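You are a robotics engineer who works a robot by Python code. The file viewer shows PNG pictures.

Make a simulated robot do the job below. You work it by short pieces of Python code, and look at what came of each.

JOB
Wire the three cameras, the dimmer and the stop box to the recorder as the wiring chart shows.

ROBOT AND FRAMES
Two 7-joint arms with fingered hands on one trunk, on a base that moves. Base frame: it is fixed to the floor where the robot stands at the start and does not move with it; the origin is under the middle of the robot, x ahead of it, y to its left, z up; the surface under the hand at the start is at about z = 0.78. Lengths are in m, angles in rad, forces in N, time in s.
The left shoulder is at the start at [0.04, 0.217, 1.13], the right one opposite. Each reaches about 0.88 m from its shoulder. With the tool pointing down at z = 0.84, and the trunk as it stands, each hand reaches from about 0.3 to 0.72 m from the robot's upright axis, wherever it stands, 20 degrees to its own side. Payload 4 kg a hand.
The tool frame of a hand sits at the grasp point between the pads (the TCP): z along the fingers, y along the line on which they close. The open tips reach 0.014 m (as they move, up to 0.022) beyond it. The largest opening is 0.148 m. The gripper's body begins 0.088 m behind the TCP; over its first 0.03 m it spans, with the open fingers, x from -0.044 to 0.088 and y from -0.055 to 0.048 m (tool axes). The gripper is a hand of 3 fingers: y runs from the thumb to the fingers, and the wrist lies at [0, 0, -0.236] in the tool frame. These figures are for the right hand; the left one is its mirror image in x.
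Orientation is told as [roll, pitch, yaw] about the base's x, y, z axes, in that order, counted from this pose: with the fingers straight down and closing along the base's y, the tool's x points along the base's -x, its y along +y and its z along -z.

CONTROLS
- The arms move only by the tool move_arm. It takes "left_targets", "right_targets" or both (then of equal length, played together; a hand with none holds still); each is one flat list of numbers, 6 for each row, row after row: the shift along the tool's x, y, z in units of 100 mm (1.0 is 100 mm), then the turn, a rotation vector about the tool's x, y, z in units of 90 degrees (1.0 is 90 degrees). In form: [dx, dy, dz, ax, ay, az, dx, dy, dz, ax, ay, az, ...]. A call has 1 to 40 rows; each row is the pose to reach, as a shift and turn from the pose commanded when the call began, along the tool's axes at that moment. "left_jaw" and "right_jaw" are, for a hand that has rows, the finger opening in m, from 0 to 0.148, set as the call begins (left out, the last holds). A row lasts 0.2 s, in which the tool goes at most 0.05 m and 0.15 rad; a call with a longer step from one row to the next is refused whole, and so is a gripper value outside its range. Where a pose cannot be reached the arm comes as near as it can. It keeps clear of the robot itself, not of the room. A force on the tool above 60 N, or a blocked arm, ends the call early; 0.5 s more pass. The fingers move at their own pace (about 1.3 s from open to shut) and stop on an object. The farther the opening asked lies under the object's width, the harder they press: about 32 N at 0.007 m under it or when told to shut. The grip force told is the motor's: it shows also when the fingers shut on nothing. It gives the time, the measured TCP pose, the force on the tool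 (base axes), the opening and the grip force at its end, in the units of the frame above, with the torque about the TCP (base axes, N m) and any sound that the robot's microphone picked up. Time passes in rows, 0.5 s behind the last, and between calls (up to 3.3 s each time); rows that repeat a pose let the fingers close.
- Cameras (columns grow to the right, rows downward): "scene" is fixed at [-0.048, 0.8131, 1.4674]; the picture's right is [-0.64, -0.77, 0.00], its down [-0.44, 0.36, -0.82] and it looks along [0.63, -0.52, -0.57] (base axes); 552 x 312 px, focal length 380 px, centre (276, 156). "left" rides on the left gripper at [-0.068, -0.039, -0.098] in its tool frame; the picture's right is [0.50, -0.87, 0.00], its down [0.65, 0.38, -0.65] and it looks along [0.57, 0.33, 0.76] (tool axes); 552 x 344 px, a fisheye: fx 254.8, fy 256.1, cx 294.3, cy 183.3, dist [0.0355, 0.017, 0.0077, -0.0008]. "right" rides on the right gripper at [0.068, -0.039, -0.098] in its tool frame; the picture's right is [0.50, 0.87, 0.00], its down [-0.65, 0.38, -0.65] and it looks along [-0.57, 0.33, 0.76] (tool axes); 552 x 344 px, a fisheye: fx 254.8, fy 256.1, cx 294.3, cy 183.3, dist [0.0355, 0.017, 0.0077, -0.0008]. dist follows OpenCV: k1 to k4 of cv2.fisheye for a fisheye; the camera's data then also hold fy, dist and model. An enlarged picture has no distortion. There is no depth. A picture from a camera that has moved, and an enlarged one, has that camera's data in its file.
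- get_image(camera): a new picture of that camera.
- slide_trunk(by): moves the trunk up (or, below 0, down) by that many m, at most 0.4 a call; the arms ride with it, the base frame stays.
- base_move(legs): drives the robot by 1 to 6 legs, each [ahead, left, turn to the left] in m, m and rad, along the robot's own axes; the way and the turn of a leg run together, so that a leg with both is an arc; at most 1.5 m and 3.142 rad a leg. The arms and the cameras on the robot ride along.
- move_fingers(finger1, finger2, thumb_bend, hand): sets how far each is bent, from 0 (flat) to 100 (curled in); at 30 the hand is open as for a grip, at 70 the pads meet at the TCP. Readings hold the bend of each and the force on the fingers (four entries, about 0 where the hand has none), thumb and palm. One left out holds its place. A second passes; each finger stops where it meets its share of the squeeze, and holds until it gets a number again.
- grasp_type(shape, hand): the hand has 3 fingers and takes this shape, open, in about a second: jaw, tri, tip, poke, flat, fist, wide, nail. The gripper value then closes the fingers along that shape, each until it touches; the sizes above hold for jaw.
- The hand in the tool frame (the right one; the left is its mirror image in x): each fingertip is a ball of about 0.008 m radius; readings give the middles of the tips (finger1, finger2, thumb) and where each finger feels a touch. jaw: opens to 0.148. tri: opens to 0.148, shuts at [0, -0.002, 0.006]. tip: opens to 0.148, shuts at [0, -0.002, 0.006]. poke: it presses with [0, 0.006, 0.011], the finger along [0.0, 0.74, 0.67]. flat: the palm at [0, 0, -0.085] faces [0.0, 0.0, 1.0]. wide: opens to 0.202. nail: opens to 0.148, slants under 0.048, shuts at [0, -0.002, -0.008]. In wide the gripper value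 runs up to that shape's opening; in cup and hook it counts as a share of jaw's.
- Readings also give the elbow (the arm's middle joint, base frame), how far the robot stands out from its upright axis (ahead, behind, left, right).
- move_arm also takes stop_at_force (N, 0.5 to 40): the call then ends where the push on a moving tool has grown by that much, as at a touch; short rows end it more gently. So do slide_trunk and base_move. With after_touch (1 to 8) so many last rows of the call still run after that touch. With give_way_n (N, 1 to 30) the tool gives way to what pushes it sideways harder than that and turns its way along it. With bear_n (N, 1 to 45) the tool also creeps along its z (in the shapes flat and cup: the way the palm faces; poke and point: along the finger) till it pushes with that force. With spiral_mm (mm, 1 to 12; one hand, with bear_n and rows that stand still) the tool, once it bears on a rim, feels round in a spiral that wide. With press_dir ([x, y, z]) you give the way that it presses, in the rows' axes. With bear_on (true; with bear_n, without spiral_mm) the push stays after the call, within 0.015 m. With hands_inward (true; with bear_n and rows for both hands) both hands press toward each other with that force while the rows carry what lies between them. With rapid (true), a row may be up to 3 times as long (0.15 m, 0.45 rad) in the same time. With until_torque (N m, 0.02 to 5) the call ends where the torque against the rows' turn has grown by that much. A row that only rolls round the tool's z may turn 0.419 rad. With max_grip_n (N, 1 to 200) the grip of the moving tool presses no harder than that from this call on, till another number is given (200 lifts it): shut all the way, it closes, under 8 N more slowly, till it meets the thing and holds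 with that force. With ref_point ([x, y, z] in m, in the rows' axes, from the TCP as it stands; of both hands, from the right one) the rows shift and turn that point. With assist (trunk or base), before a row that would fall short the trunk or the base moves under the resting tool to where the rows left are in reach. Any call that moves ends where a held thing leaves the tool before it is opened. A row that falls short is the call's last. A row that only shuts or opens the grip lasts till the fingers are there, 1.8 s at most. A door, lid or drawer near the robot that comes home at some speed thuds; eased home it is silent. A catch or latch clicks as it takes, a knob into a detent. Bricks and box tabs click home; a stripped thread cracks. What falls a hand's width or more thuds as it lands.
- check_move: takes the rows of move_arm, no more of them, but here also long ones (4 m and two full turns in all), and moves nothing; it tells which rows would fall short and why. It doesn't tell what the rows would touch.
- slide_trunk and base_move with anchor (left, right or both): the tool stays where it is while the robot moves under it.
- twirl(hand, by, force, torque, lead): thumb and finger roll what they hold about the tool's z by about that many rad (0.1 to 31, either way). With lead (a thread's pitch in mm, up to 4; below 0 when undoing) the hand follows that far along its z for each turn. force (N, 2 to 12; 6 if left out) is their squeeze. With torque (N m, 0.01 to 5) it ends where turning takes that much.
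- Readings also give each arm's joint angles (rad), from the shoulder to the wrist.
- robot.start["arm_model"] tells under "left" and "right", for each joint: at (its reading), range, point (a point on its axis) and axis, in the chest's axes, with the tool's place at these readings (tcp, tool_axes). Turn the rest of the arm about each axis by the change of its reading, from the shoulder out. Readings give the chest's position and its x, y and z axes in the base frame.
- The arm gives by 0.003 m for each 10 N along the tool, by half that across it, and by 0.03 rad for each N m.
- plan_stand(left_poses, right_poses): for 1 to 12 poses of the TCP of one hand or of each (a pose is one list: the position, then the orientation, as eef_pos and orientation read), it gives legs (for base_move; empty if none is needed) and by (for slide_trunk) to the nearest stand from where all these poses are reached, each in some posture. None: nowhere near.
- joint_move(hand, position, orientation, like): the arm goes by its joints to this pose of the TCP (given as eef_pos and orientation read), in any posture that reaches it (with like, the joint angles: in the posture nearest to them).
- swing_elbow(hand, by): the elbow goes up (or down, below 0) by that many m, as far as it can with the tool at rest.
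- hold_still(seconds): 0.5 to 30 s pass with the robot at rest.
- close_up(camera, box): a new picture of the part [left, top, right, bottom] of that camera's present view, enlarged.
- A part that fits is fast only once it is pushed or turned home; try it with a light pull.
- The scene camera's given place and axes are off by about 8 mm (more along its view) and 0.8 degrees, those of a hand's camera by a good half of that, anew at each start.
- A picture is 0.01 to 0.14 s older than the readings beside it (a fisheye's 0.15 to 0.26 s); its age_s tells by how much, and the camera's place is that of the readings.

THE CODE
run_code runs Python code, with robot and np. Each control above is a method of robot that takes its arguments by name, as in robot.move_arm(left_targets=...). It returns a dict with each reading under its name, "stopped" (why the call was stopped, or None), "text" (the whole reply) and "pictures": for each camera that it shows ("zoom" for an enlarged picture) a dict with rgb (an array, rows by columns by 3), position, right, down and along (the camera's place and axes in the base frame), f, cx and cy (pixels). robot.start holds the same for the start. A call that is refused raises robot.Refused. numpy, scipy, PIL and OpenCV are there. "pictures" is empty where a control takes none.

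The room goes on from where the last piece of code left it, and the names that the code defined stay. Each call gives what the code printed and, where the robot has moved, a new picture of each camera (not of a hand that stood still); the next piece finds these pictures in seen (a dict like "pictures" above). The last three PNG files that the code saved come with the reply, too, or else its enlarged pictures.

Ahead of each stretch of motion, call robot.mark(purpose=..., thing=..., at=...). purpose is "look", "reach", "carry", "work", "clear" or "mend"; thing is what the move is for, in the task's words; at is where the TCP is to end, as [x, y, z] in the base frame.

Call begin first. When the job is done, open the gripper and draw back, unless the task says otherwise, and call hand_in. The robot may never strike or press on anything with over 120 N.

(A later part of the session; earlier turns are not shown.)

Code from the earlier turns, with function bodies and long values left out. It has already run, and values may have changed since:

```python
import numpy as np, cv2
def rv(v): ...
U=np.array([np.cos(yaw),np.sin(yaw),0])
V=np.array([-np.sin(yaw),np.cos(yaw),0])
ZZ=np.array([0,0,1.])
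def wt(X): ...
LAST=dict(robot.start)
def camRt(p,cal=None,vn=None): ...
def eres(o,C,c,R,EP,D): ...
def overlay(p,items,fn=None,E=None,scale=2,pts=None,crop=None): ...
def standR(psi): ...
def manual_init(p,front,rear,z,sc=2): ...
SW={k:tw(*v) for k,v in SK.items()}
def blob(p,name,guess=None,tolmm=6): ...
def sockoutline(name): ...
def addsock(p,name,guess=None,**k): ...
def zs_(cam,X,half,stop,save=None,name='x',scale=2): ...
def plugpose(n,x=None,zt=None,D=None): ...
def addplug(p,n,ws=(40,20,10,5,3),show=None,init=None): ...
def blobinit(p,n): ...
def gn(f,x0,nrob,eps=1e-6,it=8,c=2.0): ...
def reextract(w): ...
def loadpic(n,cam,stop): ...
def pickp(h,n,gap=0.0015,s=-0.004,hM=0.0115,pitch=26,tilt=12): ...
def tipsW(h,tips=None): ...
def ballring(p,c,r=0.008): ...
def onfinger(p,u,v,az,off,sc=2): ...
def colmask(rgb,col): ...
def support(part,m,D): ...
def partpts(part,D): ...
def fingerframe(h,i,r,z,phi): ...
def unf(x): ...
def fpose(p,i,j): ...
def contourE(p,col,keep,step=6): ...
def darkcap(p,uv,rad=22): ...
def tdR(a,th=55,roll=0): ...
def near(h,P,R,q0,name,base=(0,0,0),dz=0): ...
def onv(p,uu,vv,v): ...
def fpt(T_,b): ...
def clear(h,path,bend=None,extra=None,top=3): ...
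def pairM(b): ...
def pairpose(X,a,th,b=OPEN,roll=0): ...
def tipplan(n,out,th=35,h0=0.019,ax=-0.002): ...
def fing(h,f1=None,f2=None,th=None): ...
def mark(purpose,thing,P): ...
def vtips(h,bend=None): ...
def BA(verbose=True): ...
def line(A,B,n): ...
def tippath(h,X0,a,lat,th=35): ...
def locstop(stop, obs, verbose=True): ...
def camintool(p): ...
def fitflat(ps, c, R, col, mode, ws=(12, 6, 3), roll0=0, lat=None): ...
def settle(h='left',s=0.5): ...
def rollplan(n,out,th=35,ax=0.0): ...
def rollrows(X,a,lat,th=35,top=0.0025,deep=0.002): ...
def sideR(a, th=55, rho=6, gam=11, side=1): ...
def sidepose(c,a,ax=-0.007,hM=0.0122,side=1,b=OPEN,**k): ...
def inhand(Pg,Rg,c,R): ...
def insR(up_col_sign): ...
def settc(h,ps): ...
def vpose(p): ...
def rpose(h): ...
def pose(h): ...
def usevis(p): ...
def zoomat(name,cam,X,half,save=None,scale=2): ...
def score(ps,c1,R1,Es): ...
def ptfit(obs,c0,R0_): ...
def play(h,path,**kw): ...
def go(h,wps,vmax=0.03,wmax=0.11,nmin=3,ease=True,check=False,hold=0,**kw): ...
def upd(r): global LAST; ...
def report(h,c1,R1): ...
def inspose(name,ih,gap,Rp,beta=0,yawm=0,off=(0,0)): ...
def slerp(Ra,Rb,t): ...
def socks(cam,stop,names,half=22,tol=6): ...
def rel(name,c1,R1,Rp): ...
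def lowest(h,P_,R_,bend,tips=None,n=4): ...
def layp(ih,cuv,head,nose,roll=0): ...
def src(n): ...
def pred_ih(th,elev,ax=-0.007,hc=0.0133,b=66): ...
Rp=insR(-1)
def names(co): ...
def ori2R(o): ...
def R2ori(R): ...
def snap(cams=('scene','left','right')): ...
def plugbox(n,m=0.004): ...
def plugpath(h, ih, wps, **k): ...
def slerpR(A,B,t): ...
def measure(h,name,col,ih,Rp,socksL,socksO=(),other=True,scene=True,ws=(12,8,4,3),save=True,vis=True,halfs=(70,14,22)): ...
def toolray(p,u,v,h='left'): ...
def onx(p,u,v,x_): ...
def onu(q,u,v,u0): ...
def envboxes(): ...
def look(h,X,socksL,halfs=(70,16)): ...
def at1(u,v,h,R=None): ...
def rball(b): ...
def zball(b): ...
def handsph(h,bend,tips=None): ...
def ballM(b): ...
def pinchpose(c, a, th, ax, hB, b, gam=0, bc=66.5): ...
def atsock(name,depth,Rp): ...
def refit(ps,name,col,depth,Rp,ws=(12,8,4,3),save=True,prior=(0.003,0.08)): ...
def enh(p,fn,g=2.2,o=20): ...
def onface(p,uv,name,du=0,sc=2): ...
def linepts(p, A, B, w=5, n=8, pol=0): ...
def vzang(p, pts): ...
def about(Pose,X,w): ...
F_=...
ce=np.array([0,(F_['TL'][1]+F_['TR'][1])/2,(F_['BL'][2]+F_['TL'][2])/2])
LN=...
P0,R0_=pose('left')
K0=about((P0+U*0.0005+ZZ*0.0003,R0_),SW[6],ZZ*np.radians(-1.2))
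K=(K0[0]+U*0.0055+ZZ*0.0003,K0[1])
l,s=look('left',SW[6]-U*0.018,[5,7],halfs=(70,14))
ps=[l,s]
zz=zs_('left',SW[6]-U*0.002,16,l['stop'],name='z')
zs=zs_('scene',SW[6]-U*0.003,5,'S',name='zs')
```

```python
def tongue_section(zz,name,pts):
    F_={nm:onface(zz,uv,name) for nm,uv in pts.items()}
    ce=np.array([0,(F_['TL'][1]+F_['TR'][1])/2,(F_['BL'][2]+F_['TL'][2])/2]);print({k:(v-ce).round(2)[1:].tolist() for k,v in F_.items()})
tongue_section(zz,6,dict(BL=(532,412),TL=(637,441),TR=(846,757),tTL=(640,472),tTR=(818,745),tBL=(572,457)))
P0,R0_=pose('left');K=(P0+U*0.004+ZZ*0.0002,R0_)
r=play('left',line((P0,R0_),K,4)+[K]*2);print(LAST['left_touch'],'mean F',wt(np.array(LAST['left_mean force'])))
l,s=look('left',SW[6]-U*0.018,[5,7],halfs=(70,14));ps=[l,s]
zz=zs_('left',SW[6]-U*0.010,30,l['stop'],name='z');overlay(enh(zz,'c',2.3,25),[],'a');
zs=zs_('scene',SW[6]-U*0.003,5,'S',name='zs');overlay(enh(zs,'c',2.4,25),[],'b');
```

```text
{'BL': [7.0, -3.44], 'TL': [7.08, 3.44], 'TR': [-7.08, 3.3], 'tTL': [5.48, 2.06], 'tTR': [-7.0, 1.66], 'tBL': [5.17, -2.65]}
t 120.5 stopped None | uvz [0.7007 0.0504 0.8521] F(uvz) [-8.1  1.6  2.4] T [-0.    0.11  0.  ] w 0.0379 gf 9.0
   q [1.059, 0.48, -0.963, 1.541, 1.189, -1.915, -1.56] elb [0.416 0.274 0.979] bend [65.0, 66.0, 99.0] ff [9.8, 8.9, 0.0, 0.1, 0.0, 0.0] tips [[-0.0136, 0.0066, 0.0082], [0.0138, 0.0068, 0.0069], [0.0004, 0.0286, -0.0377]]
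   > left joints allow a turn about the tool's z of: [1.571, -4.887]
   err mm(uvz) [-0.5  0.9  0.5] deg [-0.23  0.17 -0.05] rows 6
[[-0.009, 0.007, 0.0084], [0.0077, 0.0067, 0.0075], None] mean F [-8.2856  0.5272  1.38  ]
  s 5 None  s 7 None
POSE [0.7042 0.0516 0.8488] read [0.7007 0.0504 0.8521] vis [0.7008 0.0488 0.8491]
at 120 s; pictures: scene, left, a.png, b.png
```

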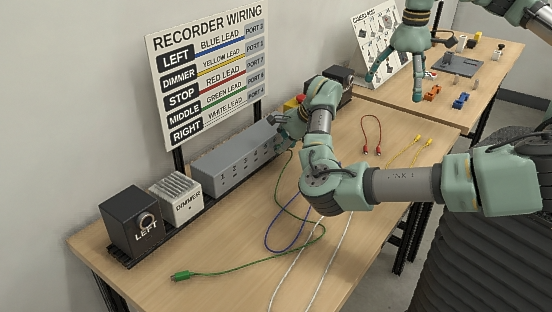

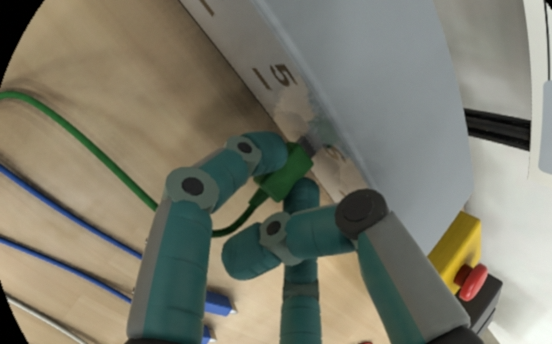

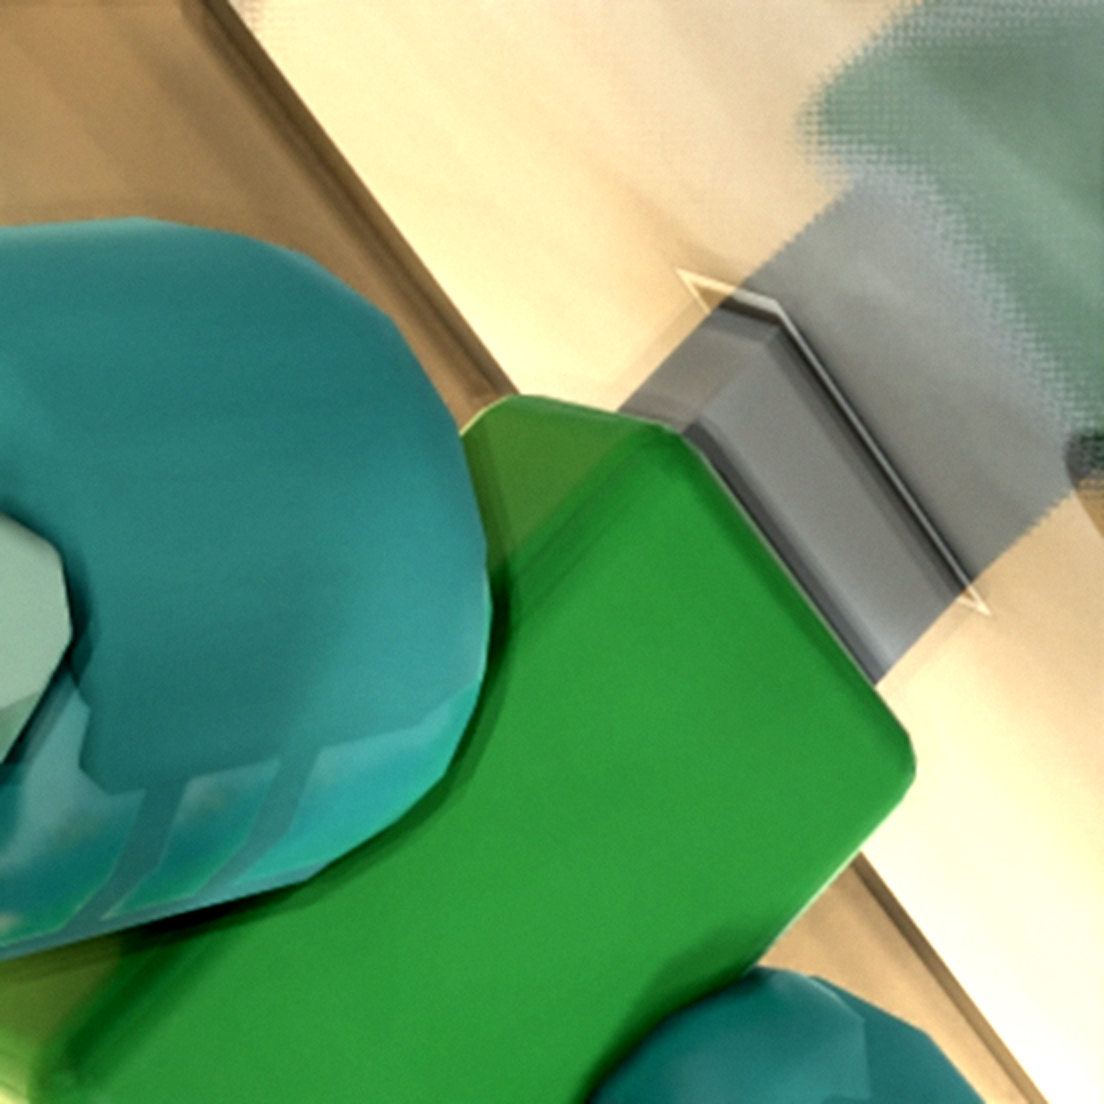

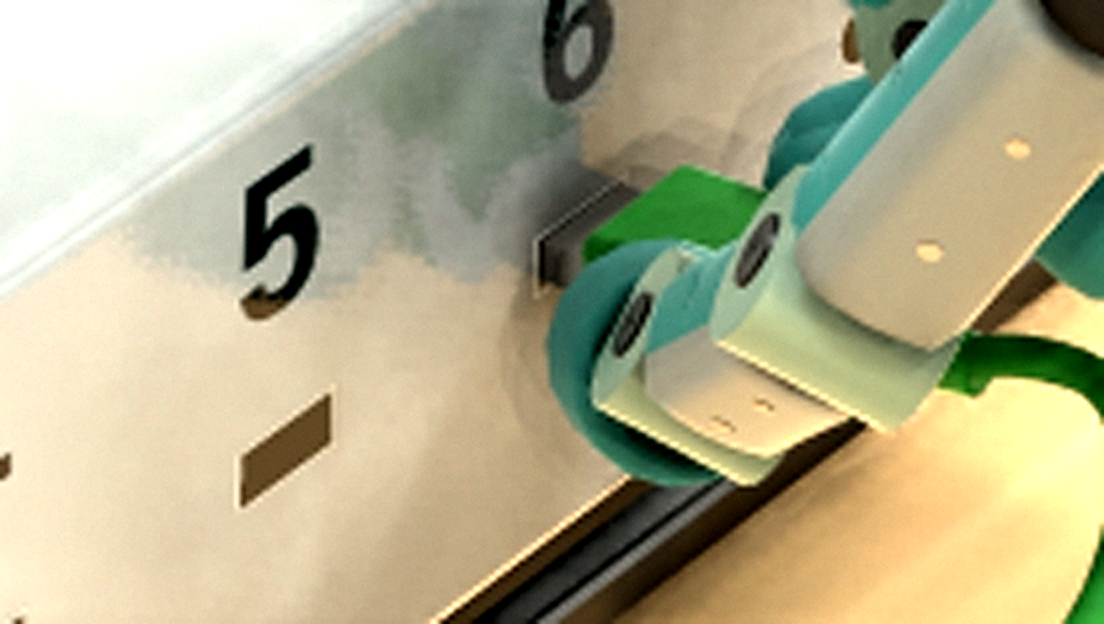

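```python
P0,R0_=pose('left');K=(P0+U*0.006+ZZ*0.0008+V*0.0005,R0_)
r=play('left',line((P0,R0_),K,3)+[K]*2);print(LAST['left_touch'],'mean F',wt(np.array(LAST['left_mean force'])))
l,s=look('left',SW[6]-U*0.018,[4,5,7],halfs=(70,14));ps=[l,s]
zz=zs_('left',SW[6]-U*0.010,45,l['stop'],name='z');overlay(enh(zz,'c',2.3,25),[],'a');
zs=zs_('scene',SW[6]-U*0.003,5,'S',name='zs');overlay(enh(zs,'c',2.4,25),[],'b');
```

```text
t 121.5 stopped None | uvz [0.7071 0.0503 0.8504] F(uvz) [-7.1  0.4  0.3] T [-0.    0.07 -0.01] w 0.0373 gf 8.7
   q [1.066, 0.473, -0.963, 1.513, 1.18, -1.895, -1.585] elb [0.417 0.269 0.98 ] bend [66.0, 67.0, 100.0] ff [8.4, 8.4, 0.0, 0.0, 0.0, 0.0] tips [[-0.0123, 0.0065, 0.0079], [0.0127, 0.0059, 0.0071], [-0.0002, 0.0287, -0.0379]]
   > left joints allow a turn about the tool's z of: [1.396, -4.887]
   err mm(uvz) [ 0.5 -0.5 -2.5] deg [ 0. -0. -0.] rows 5
[[-0.0092, 0.0064, 0.0081], [0.0083, 0.0061, 0.0076], None] mean F [-6.7729 -0.1545  0.24  ]
  s 4 [12.7 -0.7]  s 5 None  s 7 None
POSE [0.7102 0.0521 0.8496] read [0.7071 0.0504 0.8504] vis [0.7073 0.0501 0.8493]
at 122 s; pictures: scene, left, a.png, b.png
```

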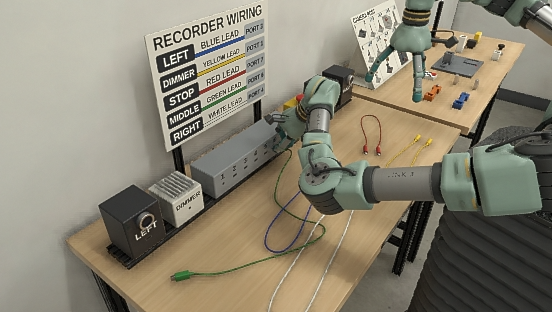

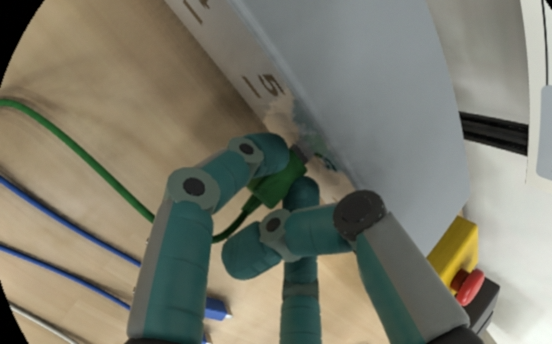

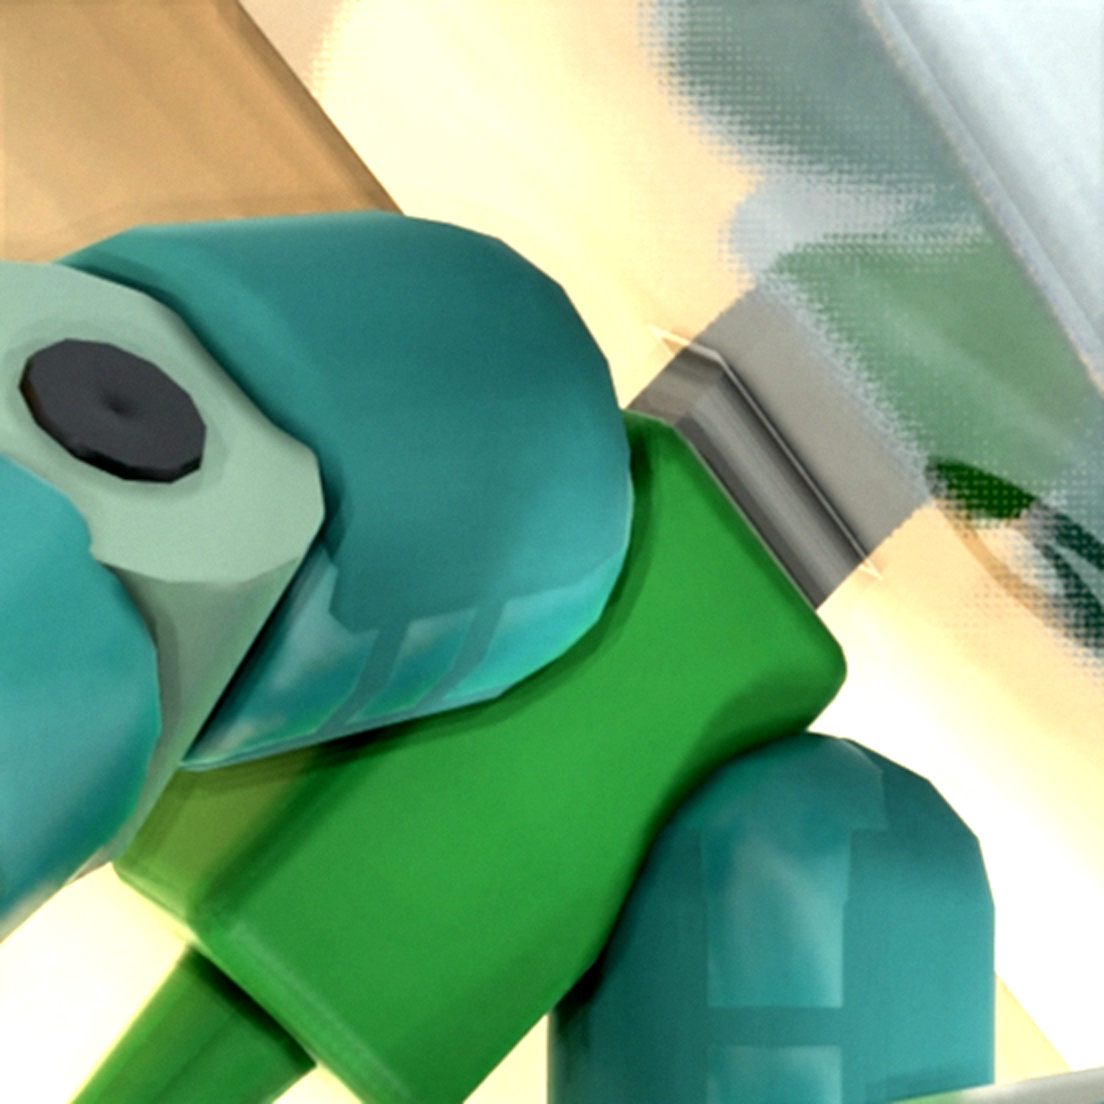

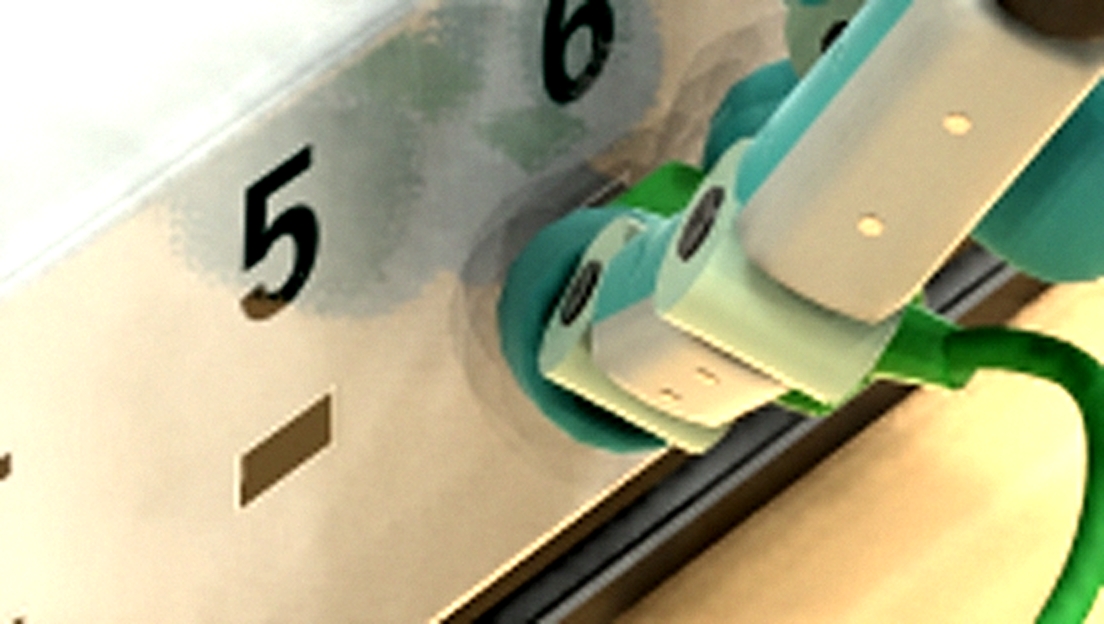

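```python
P0,R0_=pose('left');K=(P0-U*0.007-ZZ*0.0008,R0_)
r=play('left',line((P0,R0_),K,4)+[K]*2);print(LAST['left_touch'],'mean F',wt(np.array(LAST['left_mean force'])))
l,s=look('left',SW[6]-U*0.018,[4,5,7],halfs=(70,14));ps=[l,s]
zz=zs_('left',SW[6]-U*0.010,30,l['stop'],name='z');overlay(enh(zz,'c',2.3,25),[],'c');
c3,R3,e=refit(ps,6,'g',0.004,Rp)
```

```text
t 122.9 stopped None | uvz [0.7039 0.0496 0.8489] F(uvz) [ 0.7  0.2 -0.6] T [-0.02  0.04 -0.01] w 0.0378 gf 7.5
   q [1.058, 0.48, -0.965, 1.536, 1.176, -1.906, -1.564] elb [0.416 0.273 0.979] bend [66.0, 67.0, 100.0] ff [7.1, 7.0, 0.1, 0.0, 0.0, 0.0] tips [[-0.0119, 0.005, 0.0083], [0.0129, 0.0043, 0.0072], [-0.0002, 0.0287, -0.0379]]
   > left joints allow a turn about the tool's z of: [1.571, -4.887]
   err mm(uvz) [ 3.7 -0.8 -0.7] deg [ 0.4  -0.13  0.02] rows 6
[[-0.0084, 0.0047, 0.0082], [0.0081, 0.0032, 0.0066], None] mean F [ 0.536 -0.252 -0.46 ]
  s 5 None  s 7 None
POSE [0.7032 0.0521 0.8488] read [0.7039 0.0496 0.8489] vis [0.7044 0.0503 0.8484]
  fit n [129, 29] med px 0.91 sd(mm,deg) [0.04 0.13 0.14 1.4  0.53 0.39]
tip - socket (u,v,z) mm [5.36 0.02 0.07]  roll/pitch/yaw deg [5.9 0.5 1.8]
at 123 s; pictures: scene, c.png, a.png, b.png
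```

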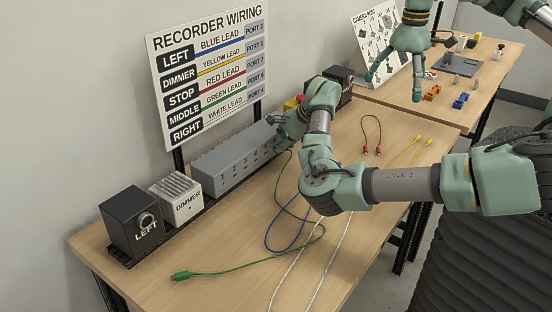

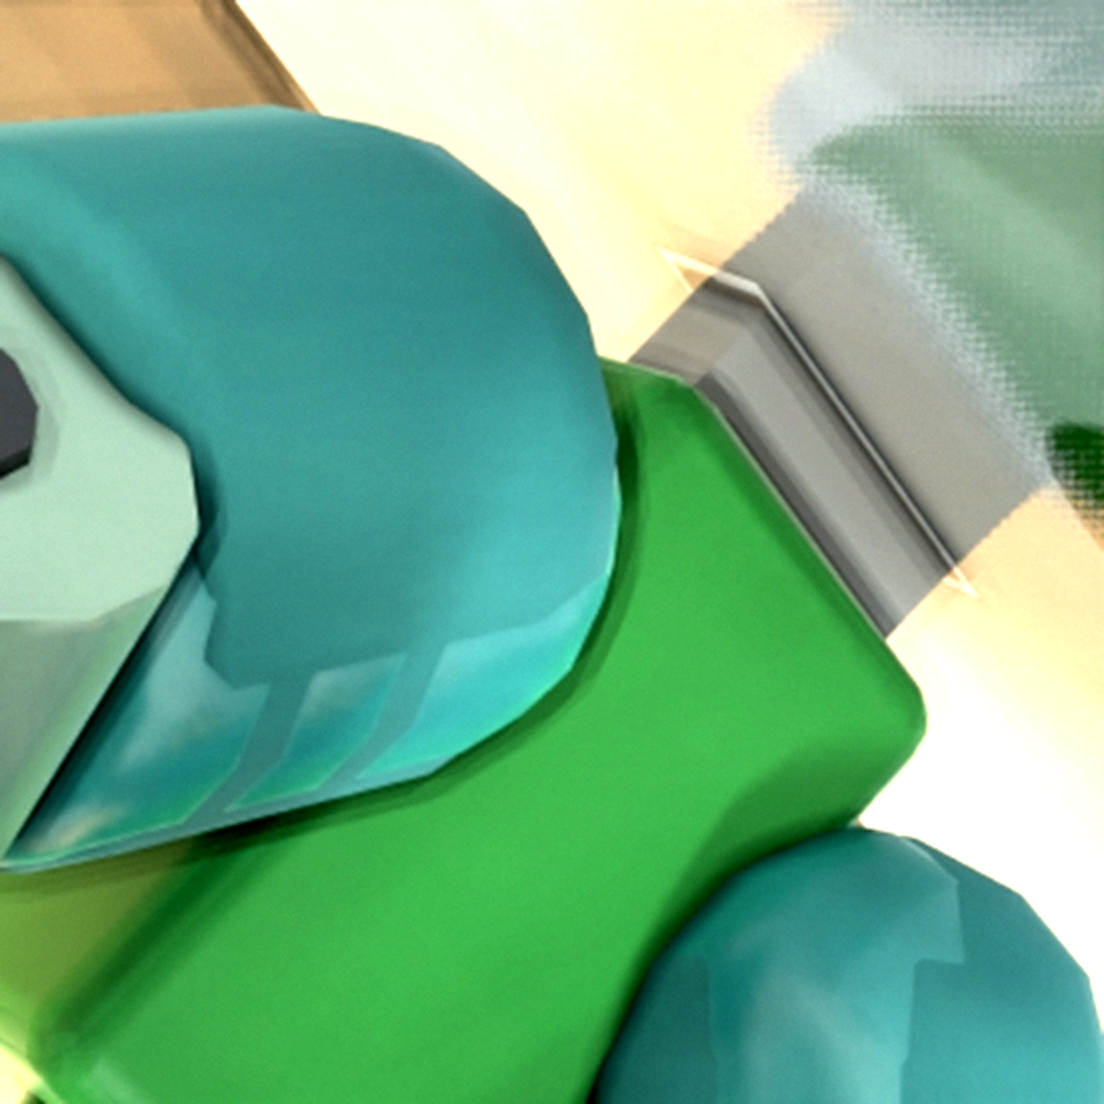

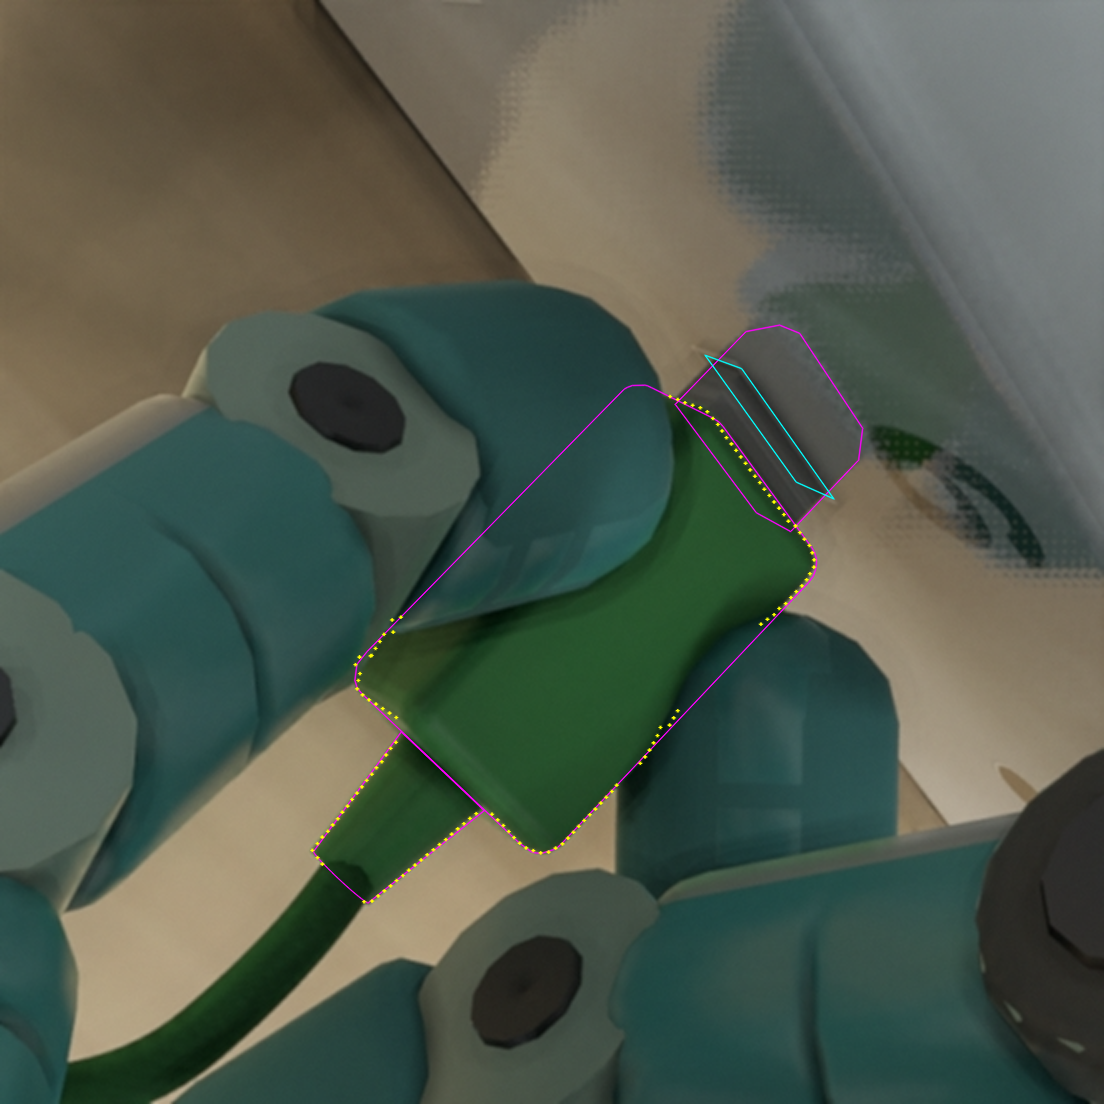

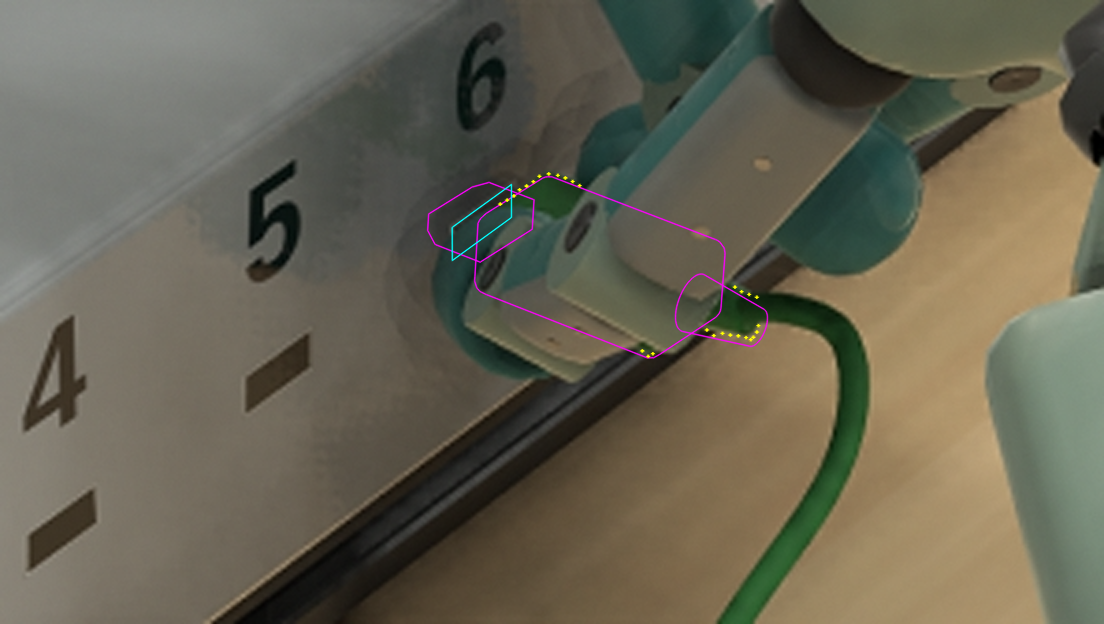

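```python
usevis(l)
def ballpose(X,R,b): return X-R@ballM(b),R
Rpush=tdR(U,35)
depth=0.0048
K=ballpose(SW[6]+U*(depth-0.0394-0.0115)+ZZ*0.0015,Rpush,68)
print(wt(K[0]-pose('left')[0])*1000)
mark('work','green lead plug, pushed home in port 6',K[0])
fing('left',62,62)
go('left',[K],vmax=0.012)
fing('left',68,68);print(LAST['left_touch'])
l,s=look('left',SW[6]-U*0.028,[4,5,6,7],halfs=(70,16));ps=[l,s];usevis(l)
c3,R3,e=refit(ps,6,'g',0.0048,Rp)
print('balls in plug',[(R3.T@(t_-c3)*1000).round(1) for t_ in tipsW('left')])
```

```text
visual-read tcp mm [ 0.5  0.7 -0.5] [-0.03 -0.02  0.  ]
[-28.6294   1.0967  -4.385 ]
t 124.1 stopped None | uvz [0.7037 0.0498 0.8496] F(uvz) [0.1 0.7 0.1] T [-0.02  0.04  0.03] w 0.0361 gf 0.3
   q [1.058, 0.48, -0.965, 1.539, 1.178, -1.908, -1.562] elb [0.416 0.273 0.979] bend [62.0, 62.0, 100.0] ff [0.1, 0.1, 0.1, 0.0, 0.1, 0.1] tips [[-0.0191, 0.011, 0.0054], [0.0203, 0.0107, 0.0063], [-0.0002, 0.0287, -0.0379]]
t 125.3 stopped None | uvz [0.6751 0.0522 0.845 ] F(uvz) [-0.2  0.4 -0.7] T [-0.02  0.01  0.02] w 0.0361 gf 0.1
   q [1.005, 0.524, -0.969, 1.689, 1.183, -1.967, -1.424] elb [0.408 0.29  0.968] bend [62.0, 62.0, 100.0] ff [0.0, 0.1, 0.1, 0.1, 0.0, 0.0] tips [[-0.0191, 0.011, 0.0054], [0.0203, 0.0107, 0.0063], [0.0001, 0.0286, -0.0382]]
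   > left joints allow a turn about the tool's z of: [1.745, -4.538]
   err mm(uvz) [-0.   1.2 -0.2] deg [ 0.04  0.14 -0.17] rows 3
t 126.7 stopped None | uvz [0.6751 0.0524 0.8451] F(uvz) [-0.5 -0.2  0.6] T [ 0.01 -0.    0.  ] w 0.036 gf 0.1
   q [1.005, 0.524, -0.969, 1.689, 1.183, -1.967, -1.424] elb [0.408 0.29  0.968] bend [68.0, 68.0, 100.0] ff [0.0, 0.1, 0.1, 0.0, 0.0, 0.0] tips [[-0.0095, 0.0057, 0.0055], [0.0104, 0.0054, 0.006], [-0.0001, 0.0289, -0.039]]
[[-0.0084, 0.0047, 0.0082], [0.0081, 0.0032, 0.0066], None]
  s 5 [ -6.2 -10.4]  s 6 None  s 7 [ -5.2 -15.8]
POSE [0.6758 0.0514 0.8441] read [0.6751 0.0524 0.8451] vis [0.6749 0.0529 0.8445]
  visual-read tcp mm [-0.3  0.5 -0.6] [0.04 0.3  0.04]
  fit n [168, 64] med px 0.66 sd(mm,deg) [0.08 0.1  0.11 0.53 0.53 0.44]
tip - socket (u,v,z) mm [ 5.85 -1.26 -1.78]  roll/pitch/yaw deg [ 2.2  3.  -2.4]
balls in plug [array([-29.1, -10. ,  -1. ]), array([-27.8,   9.9,  -1.8]), array([-74.4,   0.2, -22.2])]
at 127 s; pictures: scene, left, a.png, b.png
```

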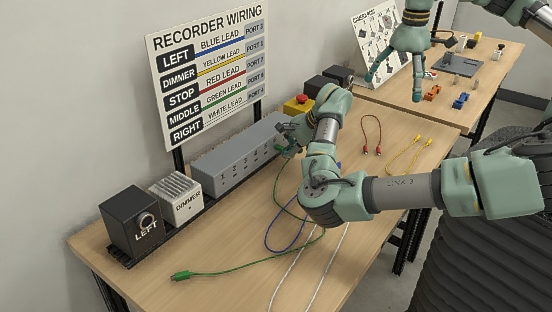

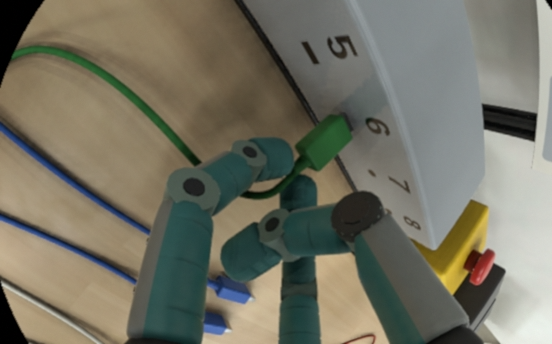

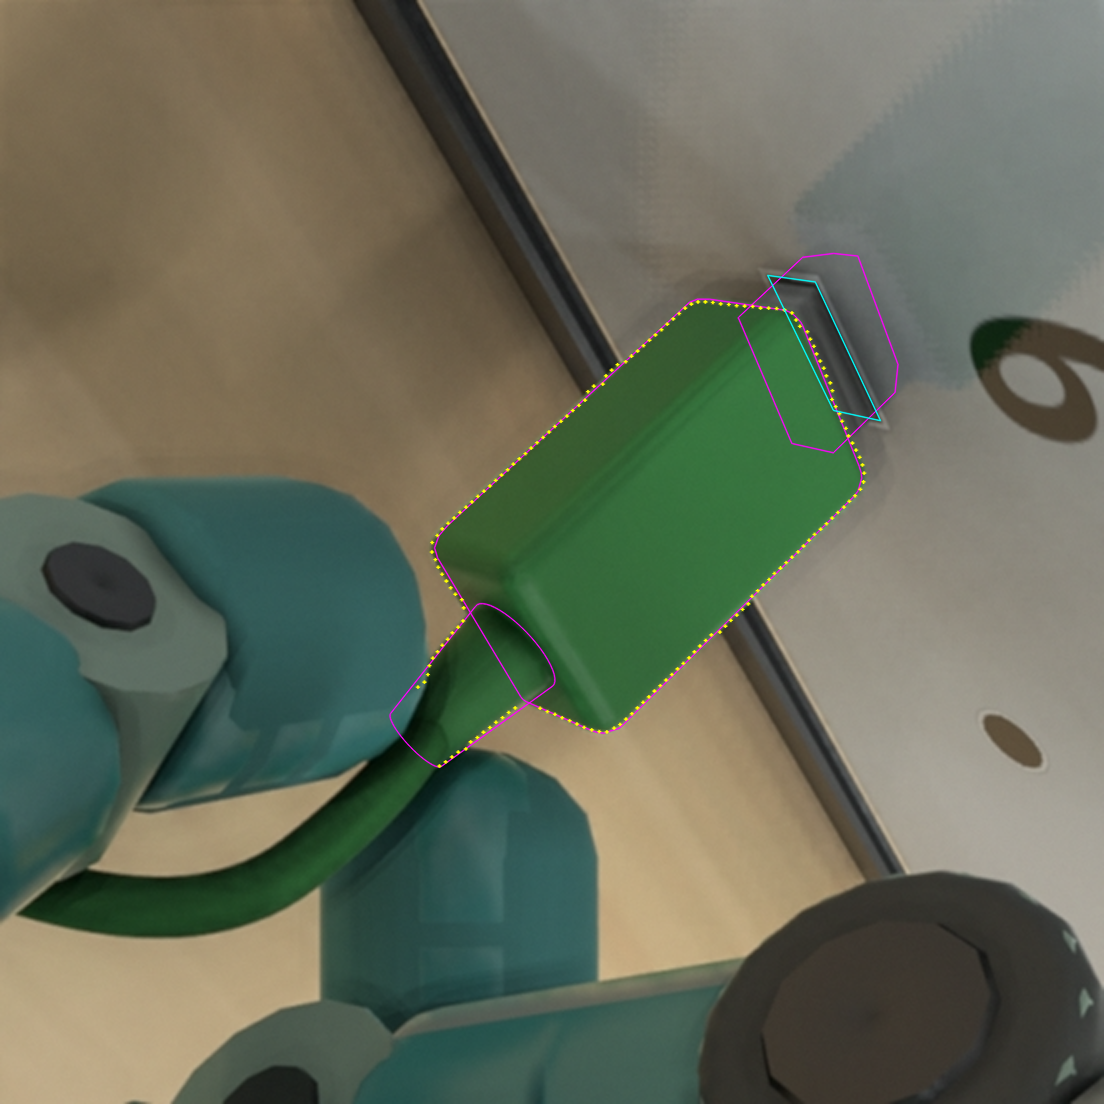

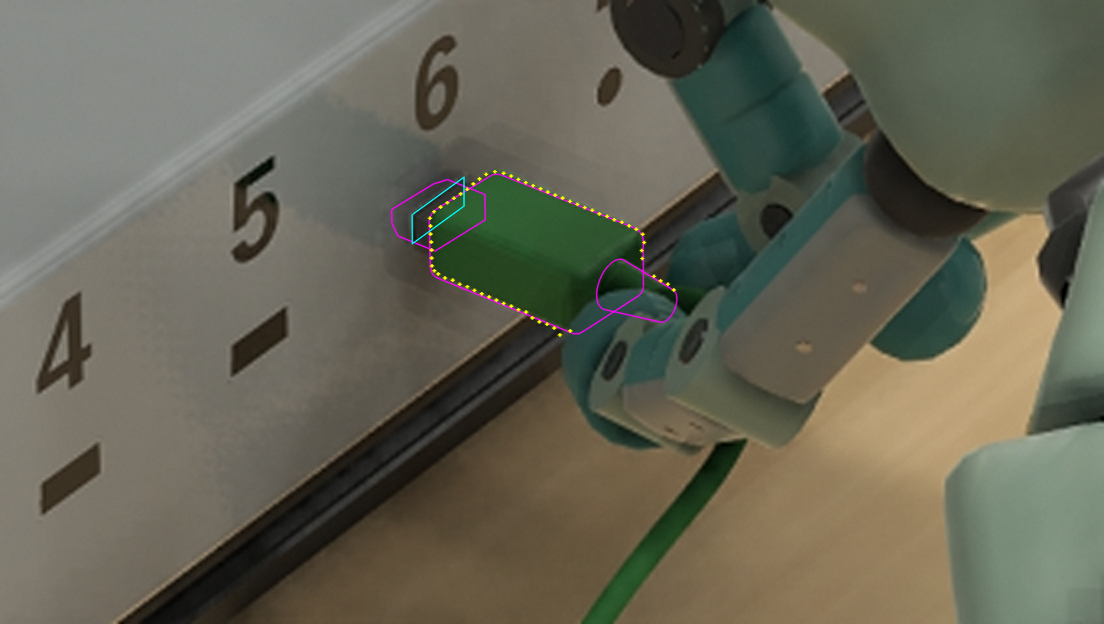

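```python
P0,R0_=pose('left');K0=(P0+U*0.006-V*0.0005-ZZ*0.0005,R0_);K=(P0+U*0.026-V*0.0008+ZZ*0.0012,R0_)
mark('work','green lead plug, pushed home in port 6',K0[0]+U*0.006)
r=play('left',line((P0,R0_),K0,2)+line(K0,K,10),stop_at_force=16);print(LAST['left_touch'])
l,s=look('left',SW[6]-U*0.018,[4,5,7],halfs=(70,14));ps=[l,s]
zz=zs_('left',SW[6]-U*0.006,25,l['stop'],name='z');overlay(enh(zz,'c',2.0,25),[],'c');
overlay(l,[],'a');overlay(s,[],'b');
```

```text
t 129.3 stopped stopped in row 11 (left hand): the force on the tool changed by as much as was asked; the commanded pose now lies on the row's line, as far along as the tool got | uvz [0.6832 0.0492 0.8427] F(uvz) [-14.6   1.4  -0.8] T [-0.04  0.11  0.01] w 0.0379 gf 7.5
   q [1.021, 0.506, -0.972, 1.628, 1.173, -1.93, -1.473] elb [0.408 0.286 0.972] bend [68.0, 68.0, 100.0] ff [7.6, 6.8, 0.0, 0.1, 0.1, 0.0] tips [[-0.0112, 0.0026, 0.0065], [0.0094, 0.0027, 0.007], [-0.0001, 0.0281, -0.0394]]
   > left joints allow a turn about the tool's z of: [1.571, -4.712]
   > heard: snap
   > stopped in row 11 (left hand): the force on the tool changed by as much as was asked; the commanded pose now lies on the row's line, as far along as the tool got
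   err mm(uvz) [-17.9  -2.4  -3.6] deg [-0.58 -0.02  0.36] rows 12
[[-0.0083, -0.0008, 0.0106], [0.0084, -0.0012, 0.0101], None]
  s 5 [-13.2  14.7]  s 7 [-11.4   2.1]
POSE [0.6829 0.0498 0.8421] read [0.6832 0.0493 0.8427] vis [0.6845 0.0502 0.8432]
at 129 s; pictures: scene, left, c.png, a.png, b.png
```

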